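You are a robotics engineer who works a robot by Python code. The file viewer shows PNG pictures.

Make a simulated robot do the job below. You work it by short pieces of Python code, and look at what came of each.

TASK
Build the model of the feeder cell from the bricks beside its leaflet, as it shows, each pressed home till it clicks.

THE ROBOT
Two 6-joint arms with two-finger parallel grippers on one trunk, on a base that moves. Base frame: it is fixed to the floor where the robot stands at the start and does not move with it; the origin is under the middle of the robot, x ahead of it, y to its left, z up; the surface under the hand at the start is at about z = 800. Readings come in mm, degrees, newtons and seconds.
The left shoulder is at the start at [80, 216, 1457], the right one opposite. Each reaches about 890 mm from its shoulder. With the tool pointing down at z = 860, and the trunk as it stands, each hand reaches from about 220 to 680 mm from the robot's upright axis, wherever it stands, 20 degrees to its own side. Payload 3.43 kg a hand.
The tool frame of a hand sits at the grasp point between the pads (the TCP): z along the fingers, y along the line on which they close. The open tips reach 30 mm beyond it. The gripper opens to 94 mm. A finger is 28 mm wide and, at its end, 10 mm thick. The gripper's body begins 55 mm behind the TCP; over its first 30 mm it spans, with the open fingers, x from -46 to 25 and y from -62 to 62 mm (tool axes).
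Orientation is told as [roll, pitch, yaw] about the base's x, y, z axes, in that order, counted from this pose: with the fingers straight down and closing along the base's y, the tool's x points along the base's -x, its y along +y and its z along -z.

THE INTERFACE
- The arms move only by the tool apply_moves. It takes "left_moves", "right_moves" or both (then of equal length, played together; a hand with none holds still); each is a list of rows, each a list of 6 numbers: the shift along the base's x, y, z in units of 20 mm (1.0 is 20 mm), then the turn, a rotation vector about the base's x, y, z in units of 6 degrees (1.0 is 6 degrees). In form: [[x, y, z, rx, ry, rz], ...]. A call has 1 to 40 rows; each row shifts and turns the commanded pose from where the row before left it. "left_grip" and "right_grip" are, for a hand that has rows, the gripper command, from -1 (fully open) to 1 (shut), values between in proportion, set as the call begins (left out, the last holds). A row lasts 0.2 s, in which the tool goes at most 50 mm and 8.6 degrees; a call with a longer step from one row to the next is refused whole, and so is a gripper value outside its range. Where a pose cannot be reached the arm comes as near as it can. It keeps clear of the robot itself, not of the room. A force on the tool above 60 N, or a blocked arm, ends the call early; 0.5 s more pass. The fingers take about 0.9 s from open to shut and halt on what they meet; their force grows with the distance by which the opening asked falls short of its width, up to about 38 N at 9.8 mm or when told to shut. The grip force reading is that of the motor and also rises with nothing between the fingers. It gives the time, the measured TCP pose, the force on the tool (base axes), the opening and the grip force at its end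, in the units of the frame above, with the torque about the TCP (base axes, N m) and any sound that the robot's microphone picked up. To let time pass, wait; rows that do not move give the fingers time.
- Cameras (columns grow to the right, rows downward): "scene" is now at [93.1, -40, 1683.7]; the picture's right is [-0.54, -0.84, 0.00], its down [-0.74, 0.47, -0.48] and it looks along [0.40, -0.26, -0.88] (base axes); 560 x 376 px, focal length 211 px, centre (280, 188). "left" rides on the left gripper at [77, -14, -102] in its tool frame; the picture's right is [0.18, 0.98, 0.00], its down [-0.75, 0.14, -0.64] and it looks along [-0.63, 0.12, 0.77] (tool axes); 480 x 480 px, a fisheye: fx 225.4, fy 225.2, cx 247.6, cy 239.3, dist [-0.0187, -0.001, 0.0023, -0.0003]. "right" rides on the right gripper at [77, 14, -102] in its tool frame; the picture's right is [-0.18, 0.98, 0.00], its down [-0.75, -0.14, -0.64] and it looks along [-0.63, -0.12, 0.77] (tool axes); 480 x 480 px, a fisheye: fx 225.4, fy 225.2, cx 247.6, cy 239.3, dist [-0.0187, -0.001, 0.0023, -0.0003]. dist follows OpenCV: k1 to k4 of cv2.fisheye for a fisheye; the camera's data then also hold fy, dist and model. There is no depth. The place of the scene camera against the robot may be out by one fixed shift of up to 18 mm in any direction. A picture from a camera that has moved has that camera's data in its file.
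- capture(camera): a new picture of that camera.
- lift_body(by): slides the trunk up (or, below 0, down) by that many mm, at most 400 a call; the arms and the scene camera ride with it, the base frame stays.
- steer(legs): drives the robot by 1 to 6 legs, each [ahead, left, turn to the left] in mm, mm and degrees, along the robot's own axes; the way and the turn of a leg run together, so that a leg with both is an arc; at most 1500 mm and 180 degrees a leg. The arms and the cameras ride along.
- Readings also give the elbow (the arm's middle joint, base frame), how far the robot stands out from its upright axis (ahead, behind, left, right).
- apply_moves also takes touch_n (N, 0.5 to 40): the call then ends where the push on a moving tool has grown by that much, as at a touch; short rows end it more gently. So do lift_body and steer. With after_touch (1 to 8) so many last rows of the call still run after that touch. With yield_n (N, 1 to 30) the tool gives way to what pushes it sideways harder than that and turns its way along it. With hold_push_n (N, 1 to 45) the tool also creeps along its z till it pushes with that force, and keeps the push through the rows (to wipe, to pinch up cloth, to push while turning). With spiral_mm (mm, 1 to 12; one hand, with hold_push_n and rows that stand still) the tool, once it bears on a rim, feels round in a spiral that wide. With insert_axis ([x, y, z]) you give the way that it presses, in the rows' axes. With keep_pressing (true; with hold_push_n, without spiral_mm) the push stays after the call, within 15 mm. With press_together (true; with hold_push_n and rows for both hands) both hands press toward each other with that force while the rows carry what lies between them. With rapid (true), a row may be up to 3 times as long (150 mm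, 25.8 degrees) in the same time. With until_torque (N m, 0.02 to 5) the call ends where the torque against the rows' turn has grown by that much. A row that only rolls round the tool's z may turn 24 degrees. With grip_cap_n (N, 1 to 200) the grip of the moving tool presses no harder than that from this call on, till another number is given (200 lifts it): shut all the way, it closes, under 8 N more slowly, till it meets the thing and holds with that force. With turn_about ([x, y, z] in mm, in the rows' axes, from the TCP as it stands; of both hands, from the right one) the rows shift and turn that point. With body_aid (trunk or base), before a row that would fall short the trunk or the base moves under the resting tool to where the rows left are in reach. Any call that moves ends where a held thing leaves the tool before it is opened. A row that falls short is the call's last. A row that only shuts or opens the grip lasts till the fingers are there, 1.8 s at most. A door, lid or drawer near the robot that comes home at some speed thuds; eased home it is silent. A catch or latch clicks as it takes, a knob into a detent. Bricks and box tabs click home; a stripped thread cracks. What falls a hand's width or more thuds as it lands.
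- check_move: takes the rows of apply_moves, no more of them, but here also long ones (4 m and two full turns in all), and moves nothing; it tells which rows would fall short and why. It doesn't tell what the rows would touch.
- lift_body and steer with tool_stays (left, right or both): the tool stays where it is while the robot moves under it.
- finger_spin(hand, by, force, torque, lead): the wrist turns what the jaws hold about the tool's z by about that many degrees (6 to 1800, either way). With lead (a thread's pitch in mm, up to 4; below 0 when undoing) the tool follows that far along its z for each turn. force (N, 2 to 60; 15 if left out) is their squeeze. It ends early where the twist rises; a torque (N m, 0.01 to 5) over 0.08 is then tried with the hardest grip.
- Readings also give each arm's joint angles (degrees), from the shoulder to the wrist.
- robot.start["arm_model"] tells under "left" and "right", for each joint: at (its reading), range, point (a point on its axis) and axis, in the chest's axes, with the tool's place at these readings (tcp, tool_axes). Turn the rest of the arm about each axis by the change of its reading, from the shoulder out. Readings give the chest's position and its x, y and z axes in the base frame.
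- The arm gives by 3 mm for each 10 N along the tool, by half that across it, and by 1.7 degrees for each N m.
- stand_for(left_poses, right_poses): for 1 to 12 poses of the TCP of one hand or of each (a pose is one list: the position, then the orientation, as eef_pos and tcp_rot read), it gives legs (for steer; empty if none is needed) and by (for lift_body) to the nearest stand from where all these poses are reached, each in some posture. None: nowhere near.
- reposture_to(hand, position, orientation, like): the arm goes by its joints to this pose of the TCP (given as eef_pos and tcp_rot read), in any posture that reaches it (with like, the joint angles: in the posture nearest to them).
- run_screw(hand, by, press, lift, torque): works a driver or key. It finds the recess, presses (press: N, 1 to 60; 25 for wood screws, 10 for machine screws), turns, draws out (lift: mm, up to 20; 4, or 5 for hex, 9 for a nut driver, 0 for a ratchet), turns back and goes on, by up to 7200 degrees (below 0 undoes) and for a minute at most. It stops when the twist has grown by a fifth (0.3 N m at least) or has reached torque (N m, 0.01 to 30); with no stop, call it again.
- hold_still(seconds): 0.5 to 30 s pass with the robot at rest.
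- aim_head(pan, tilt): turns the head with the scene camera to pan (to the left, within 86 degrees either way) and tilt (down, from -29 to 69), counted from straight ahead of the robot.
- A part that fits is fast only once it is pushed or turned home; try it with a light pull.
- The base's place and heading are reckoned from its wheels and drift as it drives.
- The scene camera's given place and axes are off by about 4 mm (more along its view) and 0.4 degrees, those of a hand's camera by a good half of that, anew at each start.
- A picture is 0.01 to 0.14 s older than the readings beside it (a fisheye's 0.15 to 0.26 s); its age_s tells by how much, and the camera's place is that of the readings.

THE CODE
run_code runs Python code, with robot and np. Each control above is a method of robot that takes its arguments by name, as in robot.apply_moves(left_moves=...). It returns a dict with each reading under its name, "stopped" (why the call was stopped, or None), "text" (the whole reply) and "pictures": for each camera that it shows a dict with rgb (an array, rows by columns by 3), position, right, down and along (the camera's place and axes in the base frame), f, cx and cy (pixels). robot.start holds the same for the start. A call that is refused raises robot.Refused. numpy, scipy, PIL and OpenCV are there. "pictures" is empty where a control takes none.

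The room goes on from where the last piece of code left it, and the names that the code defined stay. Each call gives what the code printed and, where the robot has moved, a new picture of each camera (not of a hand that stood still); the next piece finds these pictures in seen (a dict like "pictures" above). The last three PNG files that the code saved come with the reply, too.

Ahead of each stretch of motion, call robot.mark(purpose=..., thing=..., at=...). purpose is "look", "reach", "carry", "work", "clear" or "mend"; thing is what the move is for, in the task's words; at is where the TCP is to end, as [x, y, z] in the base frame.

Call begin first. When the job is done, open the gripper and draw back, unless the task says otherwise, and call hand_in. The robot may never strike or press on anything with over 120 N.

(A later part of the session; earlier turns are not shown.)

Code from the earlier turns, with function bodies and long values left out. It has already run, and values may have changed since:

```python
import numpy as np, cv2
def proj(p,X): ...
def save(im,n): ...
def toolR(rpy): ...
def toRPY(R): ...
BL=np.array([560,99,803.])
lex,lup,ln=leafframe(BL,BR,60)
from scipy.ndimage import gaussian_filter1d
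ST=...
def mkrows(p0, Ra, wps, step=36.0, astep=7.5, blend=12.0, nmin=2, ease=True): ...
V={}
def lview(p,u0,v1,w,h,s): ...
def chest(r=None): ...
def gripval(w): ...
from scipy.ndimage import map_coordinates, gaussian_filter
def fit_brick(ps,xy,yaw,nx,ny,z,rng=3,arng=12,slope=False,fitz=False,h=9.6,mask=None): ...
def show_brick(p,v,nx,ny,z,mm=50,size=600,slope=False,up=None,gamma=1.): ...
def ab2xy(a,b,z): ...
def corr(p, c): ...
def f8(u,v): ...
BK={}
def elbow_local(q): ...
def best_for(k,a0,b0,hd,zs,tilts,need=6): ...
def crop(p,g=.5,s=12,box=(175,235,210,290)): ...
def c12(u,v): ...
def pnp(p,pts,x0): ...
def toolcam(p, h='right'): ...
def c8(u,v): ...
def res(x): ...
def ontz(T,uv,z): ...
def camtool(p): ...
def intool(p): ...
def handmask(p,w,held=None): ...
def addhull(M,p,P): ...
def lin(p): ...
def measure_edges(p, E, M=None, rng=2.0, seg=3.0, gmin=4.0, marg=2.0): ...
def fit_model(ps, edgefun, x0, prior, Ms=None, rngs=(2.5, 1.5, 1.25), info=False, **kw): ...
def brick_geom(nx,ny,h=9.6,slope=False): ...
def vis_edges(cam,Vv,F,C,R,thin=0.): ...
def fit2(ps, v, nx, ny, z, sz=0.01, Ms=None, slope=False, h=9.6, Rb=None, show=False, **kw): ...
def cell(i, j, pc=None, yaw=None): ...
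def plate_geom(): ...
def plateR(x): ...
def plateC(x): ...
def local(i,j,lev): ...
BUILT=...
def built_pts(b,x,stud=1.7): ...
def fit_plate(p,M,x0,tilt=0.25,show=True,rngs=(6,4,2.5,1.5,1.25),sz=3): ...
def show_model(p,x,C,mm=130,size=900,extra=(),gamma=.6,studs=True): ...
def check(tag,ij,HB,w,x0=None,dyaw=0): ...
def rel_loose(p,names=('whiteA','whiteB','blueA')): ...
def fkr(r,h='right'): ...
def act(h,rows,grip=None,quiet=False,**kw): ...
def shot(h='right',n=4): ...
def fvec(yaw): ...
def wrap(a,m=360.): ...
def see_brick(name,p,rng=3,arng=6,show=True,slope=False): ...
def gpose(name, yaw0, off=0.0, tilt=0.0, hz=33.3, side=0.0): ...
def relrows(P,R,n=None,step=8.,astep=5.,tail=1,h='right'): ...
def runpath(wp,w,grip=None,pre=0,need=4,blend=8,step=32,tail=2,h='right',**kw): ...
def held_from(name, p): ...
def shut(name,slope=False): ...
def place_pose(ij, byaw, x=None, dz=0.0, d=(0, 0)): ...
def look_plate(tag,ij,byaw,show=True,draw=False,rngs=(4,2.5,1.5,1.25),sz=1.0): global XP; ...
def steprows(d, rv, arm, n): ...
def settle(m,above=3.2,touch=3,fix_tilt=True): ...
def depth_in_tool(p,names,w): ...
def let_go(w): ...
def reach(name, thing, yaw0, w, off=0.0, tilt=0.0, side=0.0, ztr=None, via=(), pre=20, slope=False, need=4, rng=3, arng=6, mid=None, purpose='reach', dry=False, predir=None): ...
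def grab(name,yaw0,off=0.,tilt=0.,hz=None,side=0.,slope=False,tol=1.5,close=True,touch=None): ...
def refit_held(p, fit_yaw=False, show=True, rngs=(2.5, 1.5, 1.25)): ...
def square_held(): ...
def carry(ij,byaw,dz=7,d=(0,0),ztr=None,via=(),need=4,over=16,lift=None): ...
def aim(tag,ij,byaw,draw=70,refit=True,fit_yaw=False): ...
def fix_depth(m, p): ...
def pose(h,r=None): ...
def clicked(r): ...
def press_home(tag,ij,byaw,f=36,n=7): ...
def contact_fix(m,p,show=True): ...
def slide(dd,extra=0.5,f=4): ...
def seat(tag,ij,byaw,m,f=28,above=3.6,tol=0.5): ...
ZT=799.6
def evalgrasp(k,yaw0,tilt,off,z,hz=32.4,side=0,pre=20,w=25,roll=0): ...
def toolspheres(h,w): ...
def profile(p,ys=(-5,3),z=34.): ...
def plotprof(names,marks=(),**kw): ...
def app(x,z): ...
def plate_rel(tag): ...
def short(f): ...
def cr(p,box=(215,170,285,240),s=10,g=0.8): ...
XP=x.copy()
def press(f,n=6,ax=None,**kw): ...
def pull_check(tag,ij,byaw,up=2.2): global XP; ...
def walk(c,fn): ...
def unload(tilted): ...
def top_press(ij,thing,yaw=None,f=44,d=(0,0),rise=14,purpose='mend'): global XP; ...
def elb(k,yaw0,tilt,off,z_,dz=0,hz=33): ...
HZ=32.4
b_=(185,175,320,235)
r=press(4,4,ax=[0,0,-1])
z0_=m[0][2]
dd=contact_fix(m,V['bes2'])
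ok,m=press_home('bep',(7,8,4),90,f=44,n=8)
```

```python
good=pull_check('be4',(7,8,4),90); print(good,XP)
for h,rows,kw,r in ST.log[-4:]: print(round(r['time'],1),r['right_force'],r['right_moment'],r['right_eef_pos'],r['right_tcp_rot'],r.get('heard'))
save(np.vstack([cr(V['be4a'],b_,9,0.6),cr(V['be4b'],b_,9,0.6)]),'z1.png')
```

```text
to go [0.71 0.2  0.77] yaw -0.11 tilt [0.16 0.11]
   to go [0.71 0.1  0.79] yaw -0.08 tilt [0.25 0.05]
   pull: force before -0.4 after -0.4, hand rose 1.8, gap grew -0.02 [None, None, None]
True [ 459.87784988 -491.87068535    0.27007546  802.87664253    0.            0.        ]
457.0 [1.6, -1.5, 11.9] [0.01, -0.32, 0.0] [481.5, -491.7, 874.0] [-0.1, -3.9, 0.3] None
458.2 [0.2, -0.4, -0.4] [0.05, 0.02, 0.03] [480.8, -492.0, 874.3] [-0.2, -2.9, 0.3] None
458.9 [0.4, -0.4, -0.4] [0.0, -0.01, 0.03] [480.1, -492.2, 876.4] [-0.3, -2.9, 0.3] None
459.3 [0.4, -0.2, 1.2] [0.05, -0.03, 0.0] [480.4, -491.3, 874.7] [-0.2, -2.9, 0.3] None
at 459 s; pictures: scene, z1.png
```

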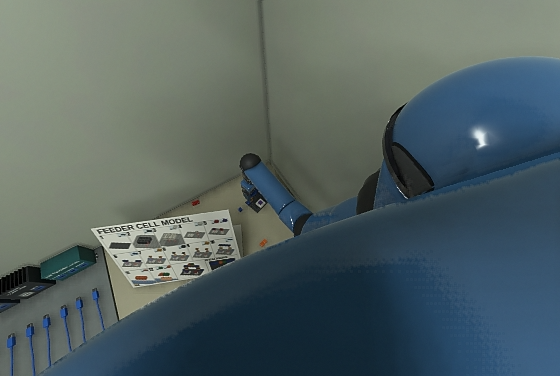

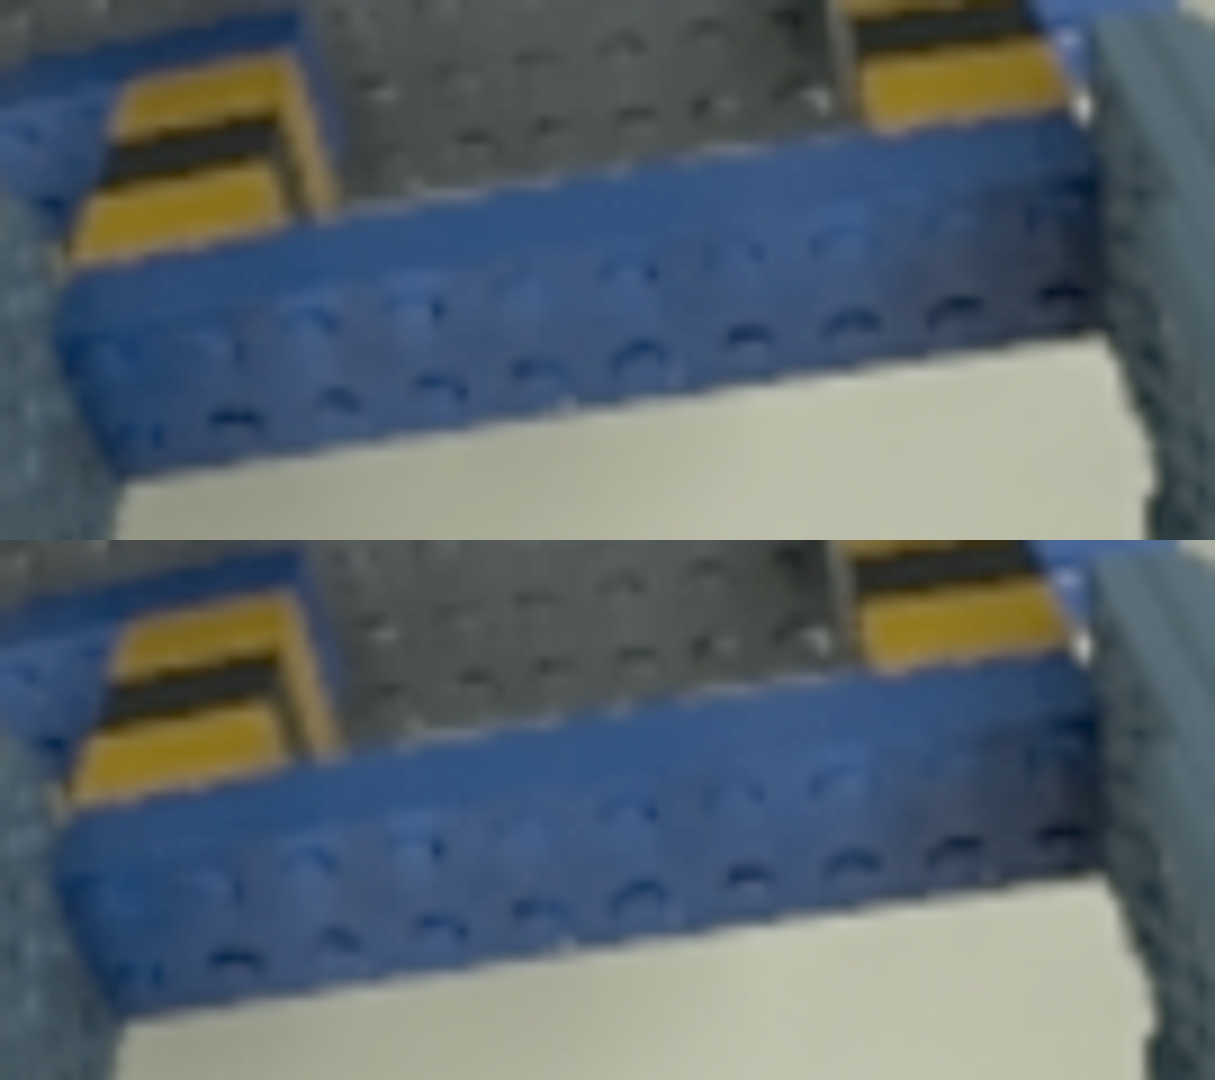

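```python
for tag_ in ('bes2','bep','be4a','be4b'):
    p=V[tag_]; (c_,Q_),x_,sd_=refit_held(p,True,show=False,rngs=(4,2.5,1.5,1.25))
    Pc,Rc=camtool(p); Rb=Rc@Q_; yb=np.degrees(np.arctan2(Rb[1,0],Rb[0,0]))
    x=fit_plate(p,handmask(p,p['w']),[XP[0],XP[1],XP[2],ZT+3.2,-0.1,0.4],sz=1,show=False)
    print(tag_,'beam yaw - plate yaw %.2f'%wrap(yb-90-x[2],180.),np.round(x_,2))
# edge positions across the front faces of the two columns
def colprof(p,x,i_):
    Rp,Cp=plateR(x),plateC(x); zs=np.arange(5,50,0.25); out=[]
    for z_ in zs:
        X=np.array([[3*8-8+0.1,(7-i_)*8+dy,z_] for dy in np.linspace(-4,4,9)])@Rp.T+Cp
        uv=proj(p,X); out.append([map_coordinates(p['rgb'][...,c_].astype(float),[uv[:,1],uv[:,0]],order=3).mean() for c_ in range(3)])
    return zs,np.array(out)
for tag_ in ('bes2','be4a','be4b'):
    p=V[tag_]; tmp=BUILT[:]; x=fit_plate(p,handmask(p,p['w']),[XP[0],XP[1],XP[2],ZT+3.2,-0.1,0.4],sz=1,show=False)
    for i_ in (3,11):
        zs,pr=colprof(p,x,i_); Y=pr@[0.3,0.59,0.11]; g_=np.gradient(gaussian_filter1d(Y,1.5),zs); e_=[]
        for zc,sg in ((9.6,1),(19.2,-1),(28.8,1),(38.4,-1)):
            w_=(abs(zs-zc)<3.5); gg=np.clip(sg*g_[w_],0,None)**2; e_.append((gg*zs[w_]).sum()/gg.sum())
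        print(tag_,i_,np.round(e_,2),np.round(np.diff(e_),2))
ch0=chest()
for k,y0,w_ in (('orange',0,42),('orange',-90,25)): print(k,y0,evalgrasp(k,y0,0,0,ch0[0][2],hz=33,w=w_))
for k,y0 in (('green',50),('green',-40)): print(k,y0,evalgrasp(k,y0,0,0,ch0[0][2],hz=33))
```

```text
bes2 beam yaw - plate yaw 0.18 [ 0.27  0.01 -0.08]
bep beam yaw - plate yaw -0.20 [-1.79 -0.27 -0.3 ]
be4a beam yaw - plate yaw -0.09 [-1.72 -0.2  -0.2 ]
be4b beam yaw - plate yaw -0.10 [-1.73 -0.17 -0.2 ]
bes2 3 [ 9.2  20.17 29.   38.56] [10.97  8.83  9.55]
bes2 11 [ 9.11 19.92 28.98 38.98] [10.81  9.06 10.  ]
be4a 3 [ 9.41 20.28 29.32 39.87] [10.86  9.05 10.55]
be4a 11 [ 9.02 19.82 29.   39.92] [10.8   9.18 10.92]
be4b 3 [ 9.41 20.24 29.41 40.  ] [10.83  9.17 10.59]
be4b 11 [ 9.05 19.89 29.15 40.1 ] [10.84  9.26 10.95]
orange 0 (0.0006673424966971444, [(24, 'body-leaf'), (41, 'box-leaf'), (44, 'finger-leaf')], 100)
orange -90 (0.0006623770376062579, [(8, 'cam-leaf'), (33, 'body-leaf'), (44, 'upper-right')], 100)
green 50 (0.016136293155713147, [(22, 'upper-right'), (28, 'fore-right'), (86, 'body-table')], 107)
green -40 (0.016107735563258396, [(22, 'upper-right'), (28, 'fore-right'), (86, 'body-table')], 107)
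at 459 s; pictures: none, as the robot has not moved
```

```python
def reach2(name,thing,yaw0,w,off=0.0,tilt=0.0,rise=26,ztr=None,via=(),pre=20,slope=False,rng=3,arng=6,side=0.0,need=4):
    ST.thing=thing; ST.w=w
    P,R=gpose(name,yaw0,off,tilt,HZ,side); p0,Ra=pose('right')
    Q=P+[0,0,pre]; B=Q+[0,0,22]; u=(p0-B)*[1,1,0]; u/=np.linalg.norm(u)
    wp=list(via)+[(B+u*10,R),(Q,R)]
    robot.mark(purpose='reach',thing=thing,at=list(P))
    act('right',mkrows(p0,Ra,[(p0+[0,0,rise],Ra)],step=14,ease=False),quiet=True)
    runpath(wp,w,grip=gripval(w),need=need)
    p=V[name+'_far']=shot(); v=see_brick(name,p,rng=rng,arng=arng,slope=slope); b=BK[name]
    save(show_brick(p,v,b['nx'],b['ny'],ZT,70,600,gamma=0.7,slope=slope),'f.png')
let_go(88)
HZ=34.6
reach2('orange','orange 2x4',0,42,rise=24,via=[(np.array([400,-440,894.]),toolR([0,-1,0]))])
```

```text
clearance [('body-leaf', (24, 8)), ('box-leaf', (41, 11)), ('finger-leaf', (44, 8)), ('upper-right', (44, 11))] ikerr 0.0 q [-27. -16. 104.   0. -88.  11.] n 12
t=463.7 fk [ 308.  -358.9  853.4] [ 0.1  0.1 -0.3] rd [ 0.9 -0.5 -0.3] F [0.18, 0.11, -0.04] -0.2 w 49.1 gf 0.1  
   fit [ 307.26 -356.15   89.67  799.6    -0.11] sd [0.05 0.07 0.31 0.01 0.05] n 39 rms 0.08
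at 464 s; pictures: scene, right, f.png
```

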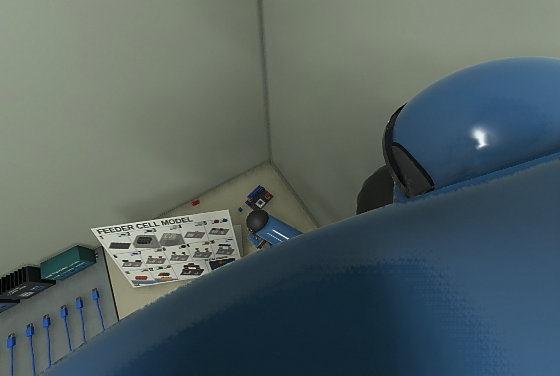

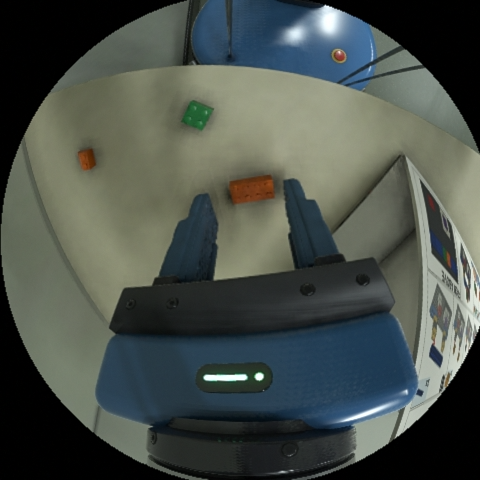

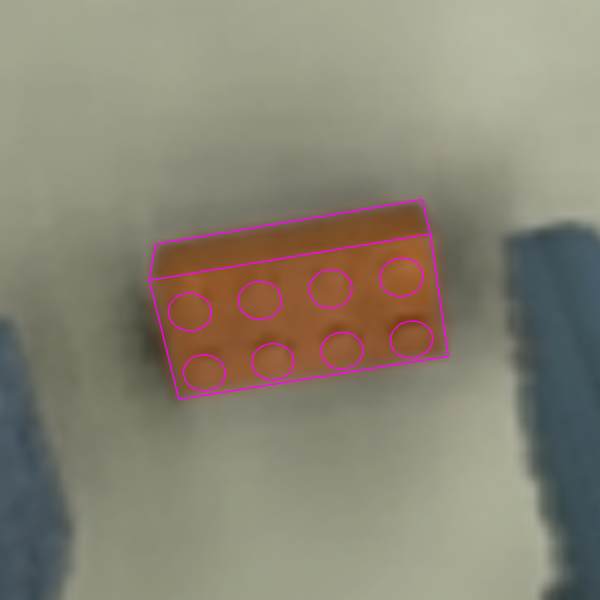

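```python
H=grab('orange',0,off=0,tilt=0,hz=34.5,tol=2.5)
if H:
    square_held(); print(H['hb'])
    by=min((90,-90),key=lambda b_:abs(toRPY(place_pose((7,8,5),b_)[1])[2])); print(by)
    carry((7,8,5),by,dz=6.5,ztr=898,lift=(2,-8,30),via=[(np.array([380,-432,896.]),toolR([0,0,0]))])
    print(refit_held(shot(n=6),True)[1])
    m=look_plate('or1',(7,8,5),by,draw=100,sz=0.3)
```

```text
t=465.4 fk [ 307.3 -355.2  834.5] [ 0.1  0.1 -0.3] rd [0.4 0.2 0.2] F [-0.13, 0.02, -0.16] -0.1 w 41.8 gf 0.1  
   fit [ 306.92 -355.45   89.53  799.6    -0.09] sd [0.06 0.08 0.38 0.01 0.07] n 37 rms 0.11
   brick in tool [ 0.39 -0.25 34.94] yaw off -0.15
t=467.8 fk [ 307.4 -355.4  835. ] [ 0.   0.  -0.3] rd [0.3 0.4 0. ] F [-0.15, -0.02, 0.23] 0.7 w 31.3 gf 7.8  
   fit [ 307.04 -355.41   89.82  799.6    -0.09] sd [0.08 5.   0.51 0.01 0.09] n 23 rms 0.08
   held [ 0.37 -0.   35.38] yaw off 0.14
[ 0.37296709 -0.18       35.37668637]
90
clearance [('body-leaf', (23, 0)), ('box-leaf', (44, 1)), ('flange-leaf', (44, 0)), ('upper-right', (45, 0))] ikerr 0.0 q [ -5.  13.  80.   0. -93. -12.] n 14
t=471.0 fk [ 483.1 -490.7  891.8] [-0.2 -0.1  0.2] rd [-0.1  0.6 -0.6] F [0.3, 0.22, -0.26] -0.9 w 30.9 gf 35.1  
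   held refit [ 0.14 -0.12 -0.05] sd [0.04 0.26 0.05] n 38 rms 0.21
[ 0.14064533 -0.12385221 -0.04996131]
   plate [ 459.49 -490.76    0.14  802.73   -0.15    0.48   -0.54] sd [0.13 0.09 0.09 0.31 0.26 0.24 0.11] n 56 rms 0.18
   to go [ 1.11  0.43 -5.92] yaw -0.08 tilt [0.22 0.17]
at 471 s; pictures: scene, right, g.png, m.png
```

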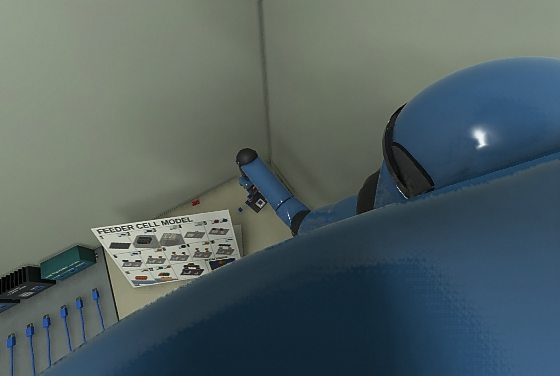

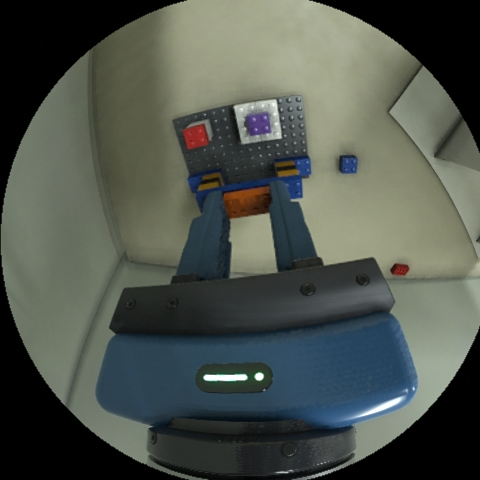

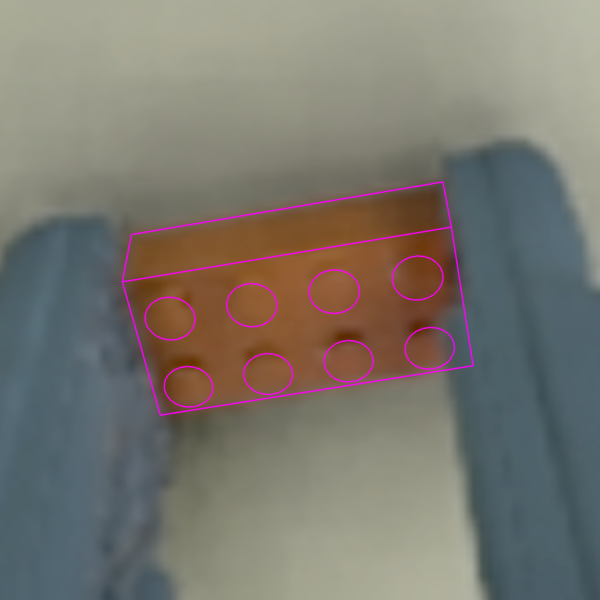

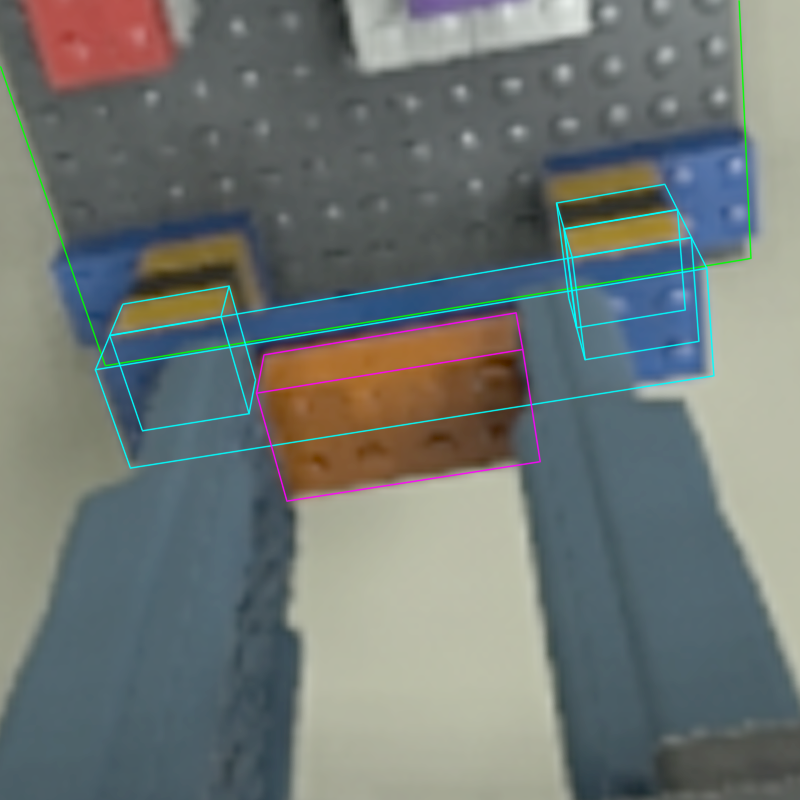

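```python
AX=[-0.22,-0.01,-1.0]
ok,m=seat('or',(7,8,5),90,m,f=43)
print(ok)
if ok:
    good=pull_check('or4',(7,8,5),90); print(good,XP)
```

```text
t=473.0 fk [ 485.1 -490.8  887.2] [-0.2 -0.1  0.3] rd [-0.  -0.  -0.6] F [-0.1, 0.9, 1.0] 1.0 w 30.9 gf 35.7  stopped in row 7 (right hand): the force on the tool changed by as much as was asked; the commanded pose now lies on the row's line, as far along as t
   to go [-0.31  0.07 -1.31] yaw -0.28 tilt [0.22 0.18]
   if on the studs: [-0.09  0.02 -1.7 ]
t=474.5 fk [ 484.6 -491.5  884.1] [-0.5 -1.3  0.2] rd [ 0.2 -0.3 -0.7] F [0.2, -0.67, 29.19] 43.4 w 30.9 gf 35.2 HEARD click 
   moment [0.05, 0.03, -0.06]
   to go [-0.72  0.15  1.91] yaw 0.16 tilt [0.54 1.37]
True
   to go [-0.8   0.17  2.28] yaw -0.10 tilt [0.37 0.12]
   to go [-0.79  0.21  2.3 ] yaw -0.12 tilt [0.31 0.11]
   pull: force before 0.4 after -0.1, hand rose 1.4, gap grew -0.02 [None, None, None]
True [ 458.30961303 -492.04439954    0.07512264  802.910653      0.            0.        ]
at 478 s; pictures: scene, right, m.png
```

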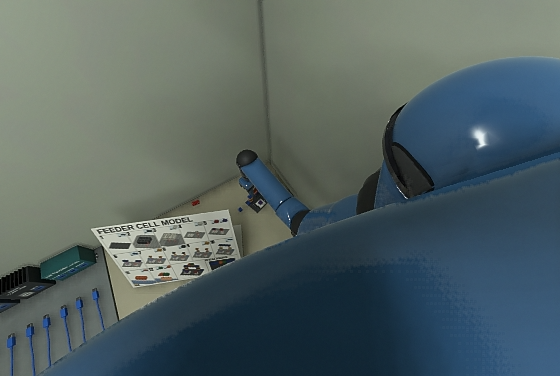

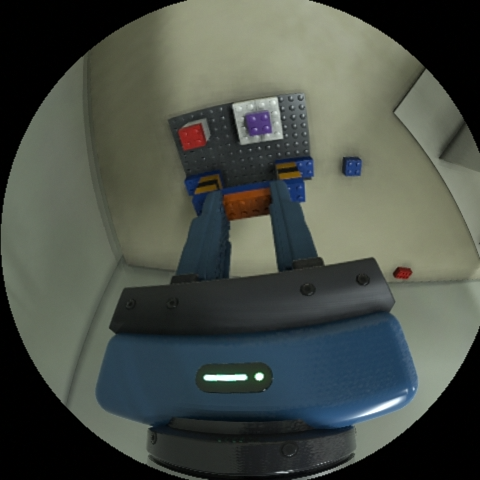

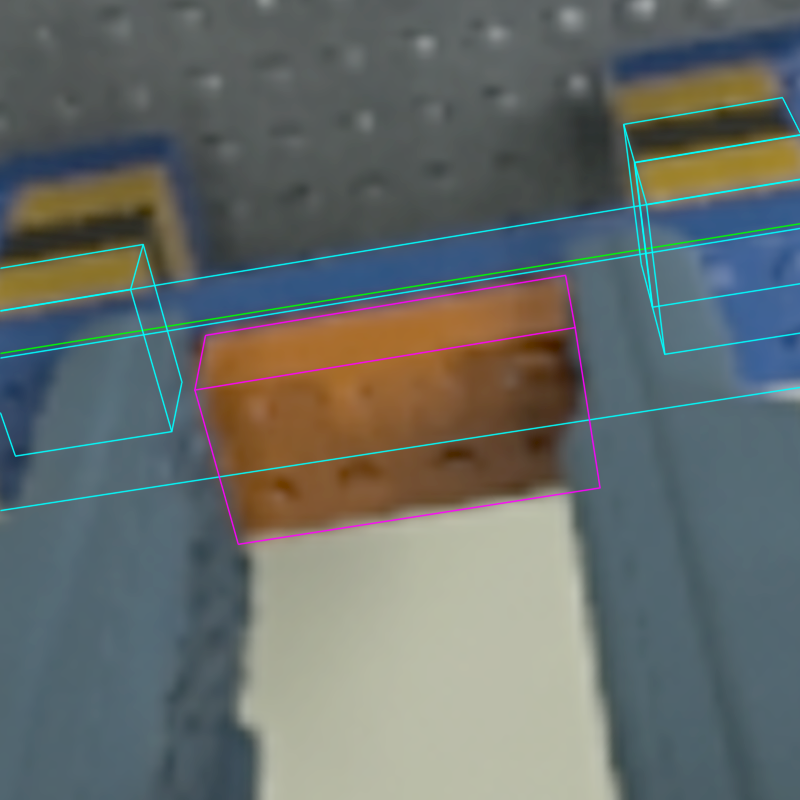

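```python
best=[]
for k_ in V:
    if k_[0] in 'lLs' and k_[1:].isdigit():
        q_=V[k_]
        try:
            for nm,(u_,v_) in (('12',(250,45)),('above',(370,45))):
                X=BL+u_*lex+v_*lup; d_=X-np.array(q_['position']); uv=proj(q_,X[None])[0]
                best.append((nm,k_,round(np.linalg.norm(d_)),round(-float(d_@ln)/np.linalg.norm(d_),2),np.round(uv).tolist()))
        except Exception as e: print(k_,e)
for b__ in best: print(b__)
pl_=shot('left',n=8)
im=lview(pl_,0,110,430,110,3)
print(type(im)); save(im,'z1.png')
```

```text
('12', 'l1', 262, np.float64(0.7), [120.0, -40.0])
('above', 'l1', 339, np.float64(0.54), [31.0, -3.0])
('12', 'l2', 215, np.float64(0.72), [398.0, -8.0])
('above', 'l2', 199, np.float64(0.78), [232.0, -61.0])
('12', 'l3', 169, np.float64(0.91), [346.0, 108.0])
('above', 'l3', 163, np.float64(0.95), [171.0, 74.0])
('12', 's1', 907, np.float64(0.75), [252.0, 218.0])
('above', 's1', 895, np.float64(0.76), [281.0, 221.0])
('12', 'l4', 463, np.float64(0.96), [46.0, 190.0])
('above', 'l4', 510, np.float64(0.87), [7.0, 158.0])
('12', 'l5', 494, np.float64(0.82), [29.0, 185.0])
('above', 'l5', 571, np.float64(0.71), [-4.0, 167.0])
('12', 'l6', 438, np.float64(0.16), [416.0, 166.0])
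('above', 'l6', 547, np.float64(0.13), [431.0, 148.0])
('12', 'l7', 344, np.float64(-0.21), [469.0, 235.0])
('above', 'l7', 448, np.float64(-0.16), [473.0, 195.0])
('12', 'L0', 285, np.float64(0.57), [176.0, 55.0])
('above', 'L0', 341, np.float64(0.48), [115.0, 9.0])
('12', 'l8', 318, np.float64(-0.36), [488.0, 275.0])
('above', 'l8', 414, np.float64(-0.27), [492.0, 221.0])
('12', 'l9', 318, np.float64(-0.35), [487.0, 274.0])
('above', 'l9', 414, np.float64(-0.27), [491.0, 220.0])
('12', 'l10', 402, np.float64(0.65), [359.0, 132.0])
('above', 'l10', 497, np.float64(0.53), [397.0, 135.0])
<class 'numpy.ndarray'>
at 478 s; pictures: z1.png
```

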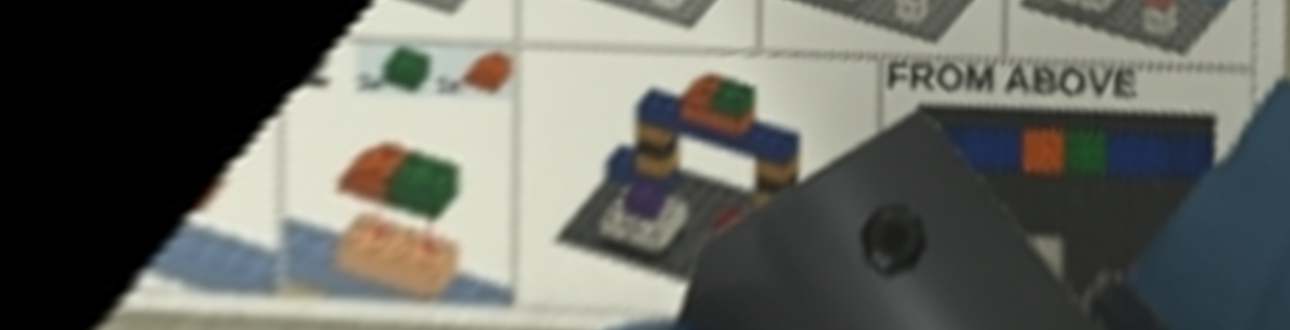

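```python
save(lview(V['l3'],80,115,350,120,4),'z1.png')
ps=[V['beam_far'],V['beam_pre'],V['yel4_far']]
BK['slope']['v']=np.array([244.2,-486.1,76.4])
for q_ in ps:
    v_=fit2([q_],fit_brick([q_],BK['slope']['v'][:2],76.4,2,2,ZT,rng=3,arng=10,slope=True),2,2,ZT,Ms=[handmask(q_,q_['w'])],slope=True,show=True)
BK['slope']['v']=np.array(v_[:3])
save(np.hstack([show_brick(q_,BK['slope']['v'],2,2,ZT,45,450,slope=True,gamma=0.8) for q_ in ps]),'z2.png')
print(brick_geom(2,2,9.6,True)[0])
```

```text
fit [ 242.46 -485.77   75.87  799.6    -0.06] sd [0.07 0.06 0.59 0.01 0.06] n 26 rms 0.17
   fit [ 242.22 -486.17   76.19  799.6    -0.05] sd [0.07 0.06 0.61 0.01 0.07] n 26 rms 0.27
   fit [ 243.61 -487.08   76.24  799.6     0.1 ] sd [0.09 0.1  0.75 0.01 0.09] n 32 rms 0.26
[[-7.9 -7.9  0. ]
 [ 7.9 -7.9  0. ]
 [ 7.9  7.9  0. ]
 [-7.9  7.9  0. ]
 [ 0.  -7.9  9.6]
 [ 7.9 -7.9  9.6]
 [ 7.9  7.9  9.6]
 [ 0.   7.9  9.6]
 [-7.9 -7.9  1.7]
 [-7.9  7.9  1.7]]
at 478 s; pictures: z1.png, z2.png
```

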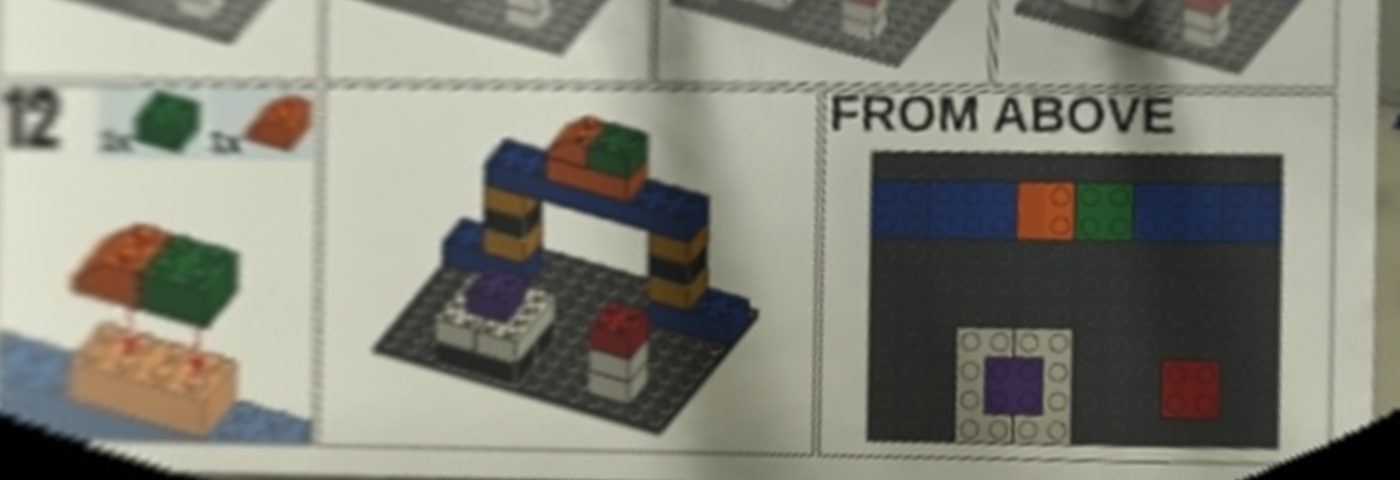

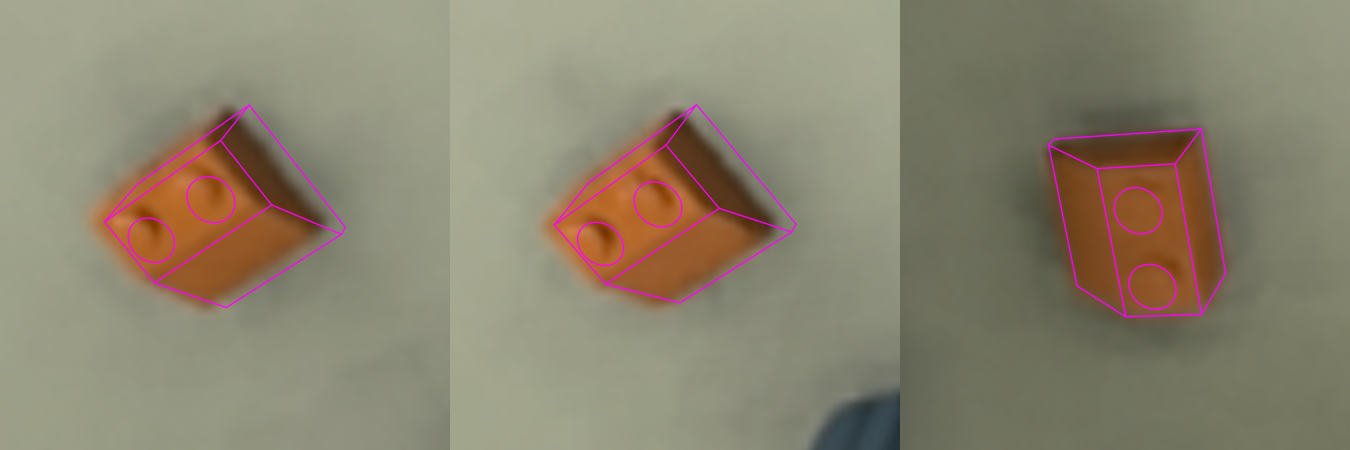

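```python
let_go(39)
HZ=34.5
reach2('green','green 2x2',-40,24,rise=22,via=[(np.array([390,-462,898.]),toolR([0,0,-15]))],rng=4)
H=grab('green',-40,off=0,tilt=0,hz=34.4,tol=3)
if H:
    square_held(); print(H['hb'],held_from('green',V['green_pre'])[0])
```

```text
clearance [('upper-right', (21, 10)), ('fore-right', (27, 10)), ('body-leaf', (77, 6)), ('flange-leaf', (85, 4))] ikerr 0.0 q [-24. -26. 111.   0. -85.  48.] n 13
t=484.3 fk [ 242.6 -381.1  853.6] [ -0.5  -0.1 -40.3] rd [ 1.2  0.7 -0.1] F [-0.12, 0.19, -0.16] -0.1 w 25.3 gf 0.1  
   fit [ 241.45 -380.71   49.25  799.6    -0.29] sd [0.08 0.08 0.65 0.01 0.07] n 22 rms 0.16
t=486.3 fk [ 241.3 -381.5  834. ] [  0.1  -0.1 -40.8] rd [ 0.8 -0.1 -0. ] F [0.11, -0.1, 0.06] -0.1 w 28.4 gf 0.1  
   fit [ 241.78 -381.26   48.63  799.6    -0.38] sd [0.11 0.11 0.96 0.01 0.11] n 21 rms 0.33
   brick in tool [-0.11  0.47 34.44] yaw off -0.56
t=487.7 fk [ 241.4 -381.6  834. ] [  0.1  -0.1 -40.8] rd [ 0.8 -0.1 -0. ] F [0.03, -0.03, 0.17] 0.3 w 15.5 gf 7.3  
   fit [ 241.54 -381.68   47.4   799.6    -0.15] sd [3.38 3.69 1.81 0.01 0.15] n 7 rms 0.05
   held [-0.13 -0.01 34.44] yaw off -1.79
[-0.1323121  -0.18       34.44416127] [-0.19578141 -0.01125643 34.4442973 ]
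at 488 s; pictures: scene, right, f.png, g.png
```

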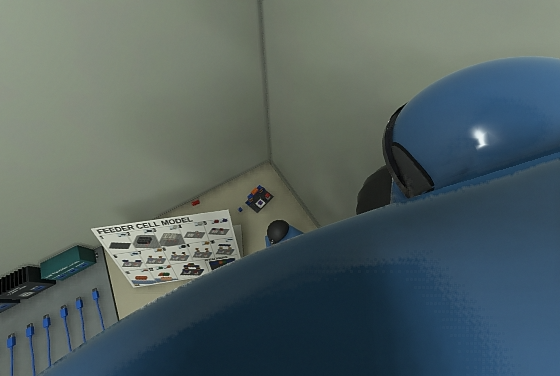

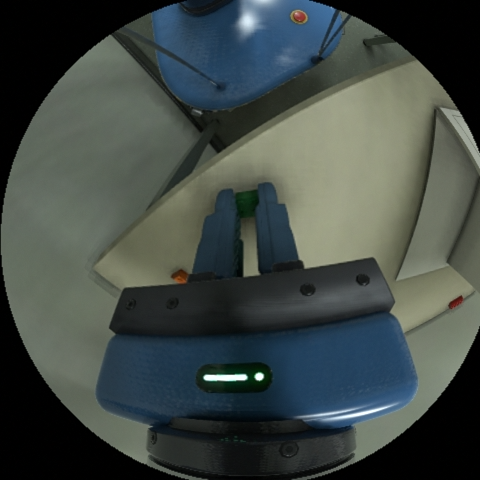

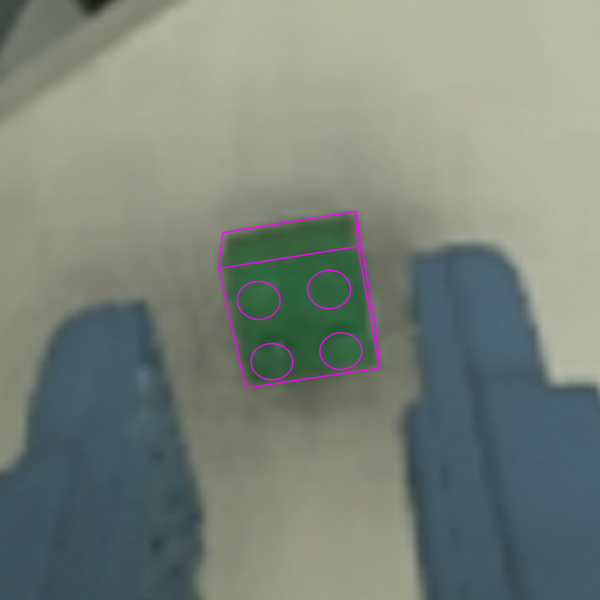

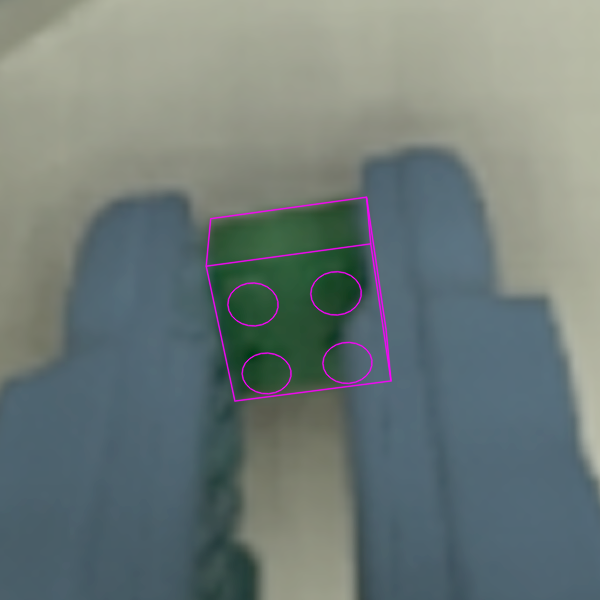

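```python
by=min((0,90,-90,180),key=lambda b_:abs(toRPY(place_pose((8,8,6),b_)[1])[2])); print(by)
carry((8,8,6),by,dz=6.5,ztr=908,lift=(8,-4,24),via=[(np.array([380,-455,902.]),toolR([0,0,-10]))])
print(refit_held(shot(n=6))[1])
m=look_plate('gr1',(8,8,6),by,draw=90,sz=0.3)
```

```text
90
clearance [('upper-right', (22, 0)), ('fore-right', (28, 0)), ('body-leaf', (77, 5)), ('flange-leaf', (84, 6))] ikerr 0.0 q [ -4.  13.  82.   0. -94. -13.] n 15
t=490.8 fk [ 483.4 -498.6  902.4] [0.2 0.3 0.1] rd [ 0.7  0.5 -0.7] F [0.03, -0.09, 0.26] -0.6 w 14.4 gf 35.0  
   held refit [ 0.16  0.   -0.22] sd [0.07 0.01 0.1 ] n 12 rms 0.14
[ 0.15946084  0.00001475 -0.22421867]
   plate [ 458.71 -490.73   -0.18  802.76   -0.09    0.37   -0.17] sd [0.13 0.08 0.09 0.3  0.25 0.24 0.1 ] n 55 rms 0.26
   to go [-0.34 -0.12 -7.73] yaw -0.27 tilt [-0.22 -0.4 ]
at 491 s; pictures: scene, right, m.png
```

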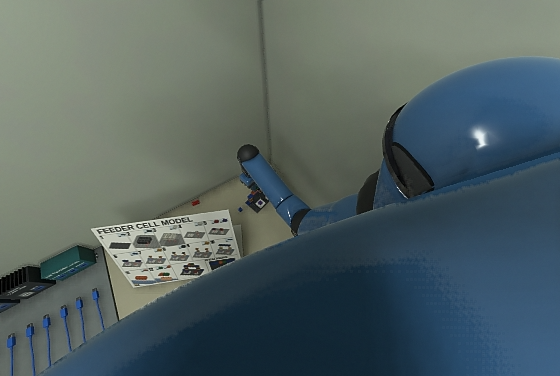

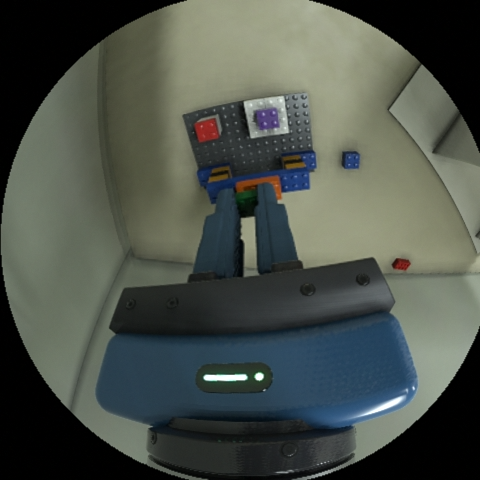

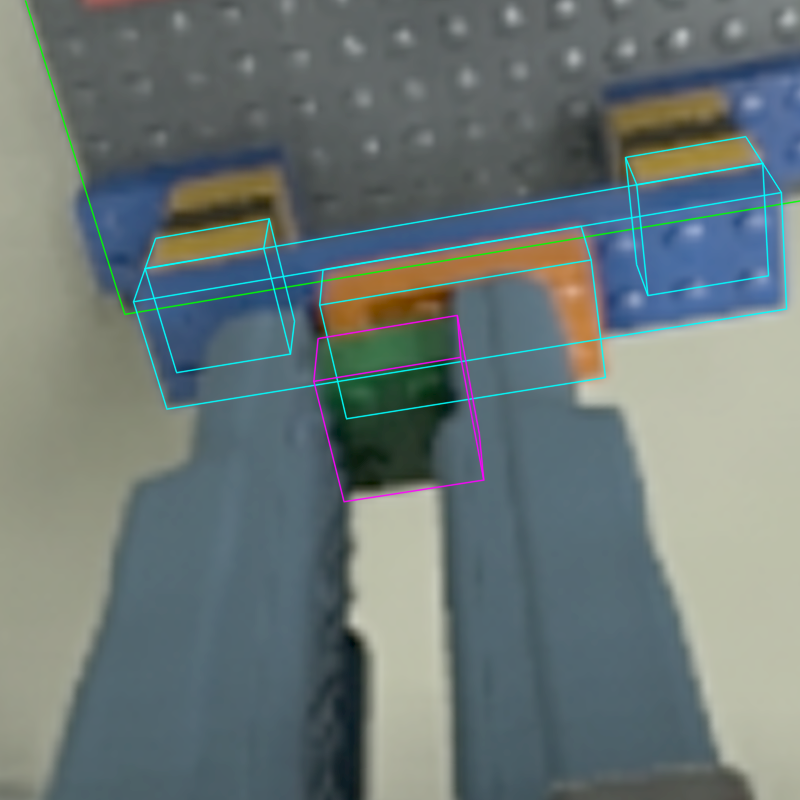

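```python
ok,m=seat('gr',(8,8,6),90,m,f=42)
print(ok)
if ok:
    good=pull_check('gr4',(8,8,6),90); print(good,XP)
```

```text
t=492.4 fk [ 483.1 -499.1  896.6] [ 0.2  0.3 -0. ] rd [ 0.8  0.7 -0.3] F [-0.1, -0.5, 1.5] 1.5 w 14.4 gf 34.6  stopped in row 5 (right hand): the force on the tool changed by as much as was asked; the commanded pose now lies on the row's line, as far along as t
   to go [ 0.73 -0.11 -2.09] yaw -0.31 tilt [-0.22 -0.4 ]
   if on the studs: [ 0.5  -0.07 -1.7 ]
t=494.1 fk [ 483.2 -499.4  896.5] [ 0.2  0.3 -0. ] rd [ 1.   0.8 -0.3] F [-0.38, 0.32, 4.31] 3.7 w 14.4 gf 34.8  
   to go [ 0.43  0.05 -2.01] yaw -0.32 tilt [-0.18 -0.41]
   sank 0.08
   if on the studs: [ 0.26  0.08 -1.7 ]
t=495.6 fk [ 482.2 -499.   894.1] [-0.1 -0.8 -0. ] rd [0.4 0.8 0.5] F [-0.96, 0.44, 31.94] 41.8 w 14.4 gf 34.9  
   moment [0.01, 0.0, -0.02]
   to go [0.11 0.15 0.17] yaw -0.29 tilt [0.1  0.68]
False
at 496 s; pictures: scene, right, m.png
```

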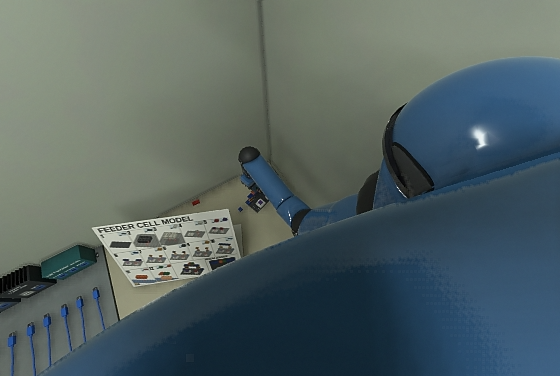

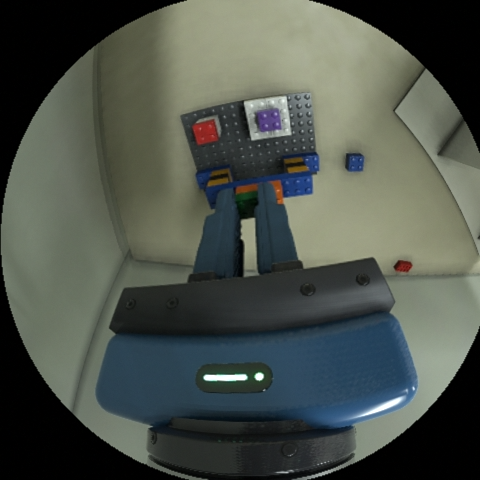

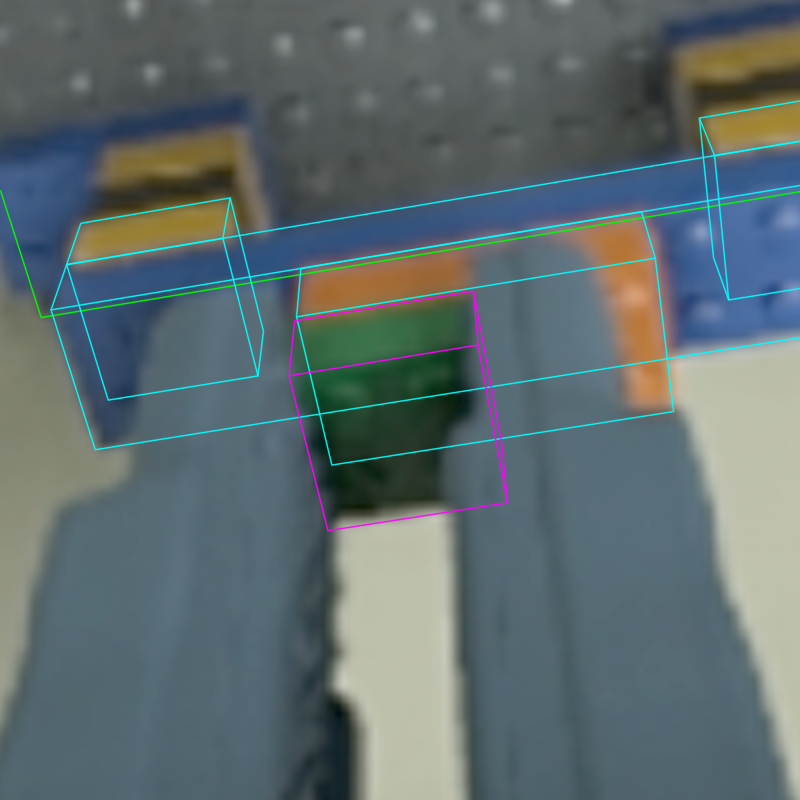

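```python
b2=(222,168,278,226)
save(np.hstack([cr(V[k],b2,8,0.6) for k in ('grt','grs','grp')]),'z1.png')
def vprof(p,u0=243,u1=251,sl=-0.15):
    vs=np.arange(170,226,0.1); us=np.linspace(u0,u1,9)
    out=np.zeros((len(vs),3))
    for u_ in us:
        for c_ in range(3): out[:,c_]+=map_coordinates(p['rgb'][...,c_].astype(float),[vs+sl*(u_-247),np.full(len(vs),u_)],order=3)/len(us)
    return vs,out
def edges_(p,thr=3):
    vs,o=vprof(p); g_=np.linalg.norm(np.gradient(gaussian_filter1d(o,4,axis=0),0.1,axis=0),axis=1)
    return [(round(vs[i],2),round(g_[i])) for i in range(1,len(vs)-1) if g_[i]>g_[i-1] and g_[i]>=g_[i+1] and g_[i]>thr]
for k in ('gr1','grt','grs','grp'): print(k,edges_(V[k],8))
for k in ('ort','orp','or4a'): print(k,edges_(V[k],8))
```

```text
gr1 [(np.float64(174.6), 17), (np.float64(179.7), 47), (np.float64(185.7), 34), (np.float64(190.1), 19), (np.float64(197.2), 20), (np.float64(216.9), 111)]
grt [(np.float64(178.6), 14), (np.float64(184.2), 40), (np.float64(190.6), 34), (np.float64(197.2), 20), (np.float64(216.9), 109)]
grs [(np.float64(178.2), 15), (np.float64(183.7), 40), (np.float64(190.6), 32), (np.float64(197.2), 19), (np.float64(216.9), 110)]
grp [(np.float64(178.7), 15), (np.float64(184.6), 40), (np.float64(191.5), 34), (np.float64(198.9), 20), (np.float64(218.2), 109)]
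ort [(np.float64(181.9), 17), (np.float64(189.1), 43), (np.float64(215.8), 72)]
orp [(np.float64(181.2), 11), (np.float64(183.5), 19), (np.float64(190.3), 44), (np.float64(198.2), 8), (np.float64(203.6), 8), (np.float64(210.4), 10), (np.float64(217.4), 83)]
or4a [(np.float64(175.2), 8), (np.float64(183.8), 16), (np.float64(190.4), 46), (np.float64(198.1), 9), (np.float64(210.3), 11), (np.float64(217.5), 84)]
at 496 s; pictures: z1.png
```

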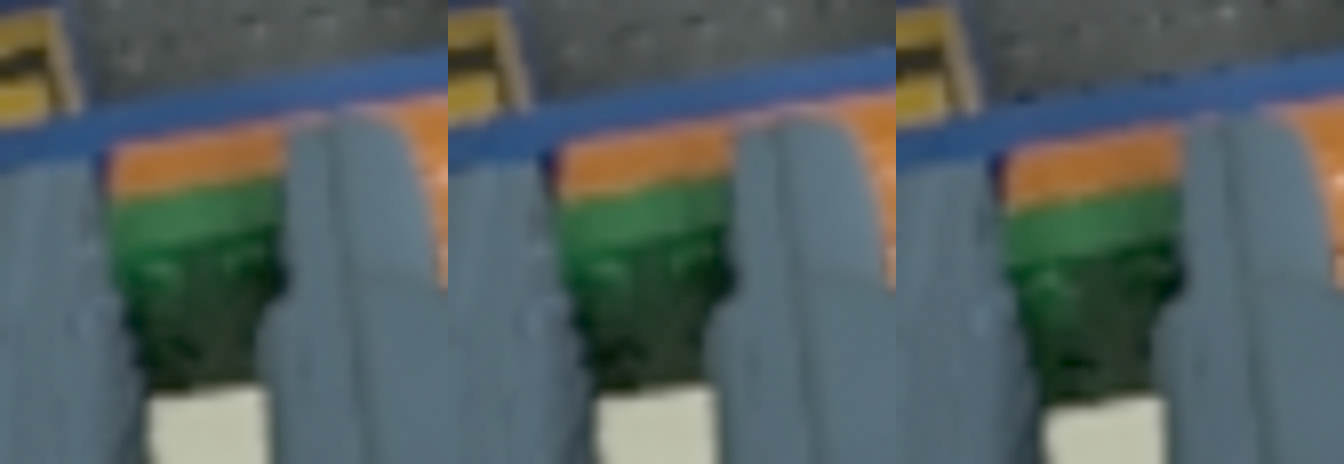

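```python
robot.mark(purpose='mend',thing='green 2x2',at=list(pose('right')[0]+[1,0,0]))
r=press(13,4,quiet=True); print(r.get('heard'))
r=press(4,4,grip=1,grip_cap_n=13); 
p=V['gru']=shot(n=6); print('gru',edges_(p,8))
slide(np.array([0.7,0.0,0]),extra=0.5)
p=V['grs2']=shot(n=6); print('grs2',edges_(p,8))
ST.held['hb']=np.array([-0.13,-0.18,32.9])
m=look_plate('grs2',(8,8,6),90,draw=False,sz=0.5); contact_fix(m,V['grs2'])
save(np.hstack([cr(V[k],b2,8,0.6) for k in ('grp','gru','grs2')]),'z1.png')
```

```text
None
t=497.6 fk [ 482.3 -498.1  894.2] [ 0.1 -0.3  0. ] rd [ 0.8 -0.2  0.6] F [-0.9, 0.53, 5.61] 3.5 w 15.1 gf 13.5  
gru [(np.float64(178.9), 15), (np.float64(184.6), 41), (np.float64(191.4), 33), (np.float64(198.9), 20), (np.float64(218.2), 107)]
t=499.4 fk [ 483.5 -498.8  894.1] [ 0.1 -0.2  0. ] rd [ 1.1 -0.7  0.3] F [-1.1, 0.69, 4.03] 2.8 w 15.1 gf 12.3  
grs2 [(np.float64(178.8), 15), (np.float64(184.4), 40), (np.float64(191.2), 32), (np.float64(198.8), 20), (np.float64(218.2), 108)]
   plate [ 459.14 -490.68   -0.27  802.65   -0.06    0.44   -0.26] sd [0.19 0.08 0.07 0.5  0.25 0.23 0.16] n 56 rms 0.21
   to go [-0.21  0.18 -1.09] yaw -0.31 tilt [-0.12  0.1 ]
   if on the studs: [ 0.15  0.12 -1.7 ]
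at 499 s; pictures: scene, z1.png
```

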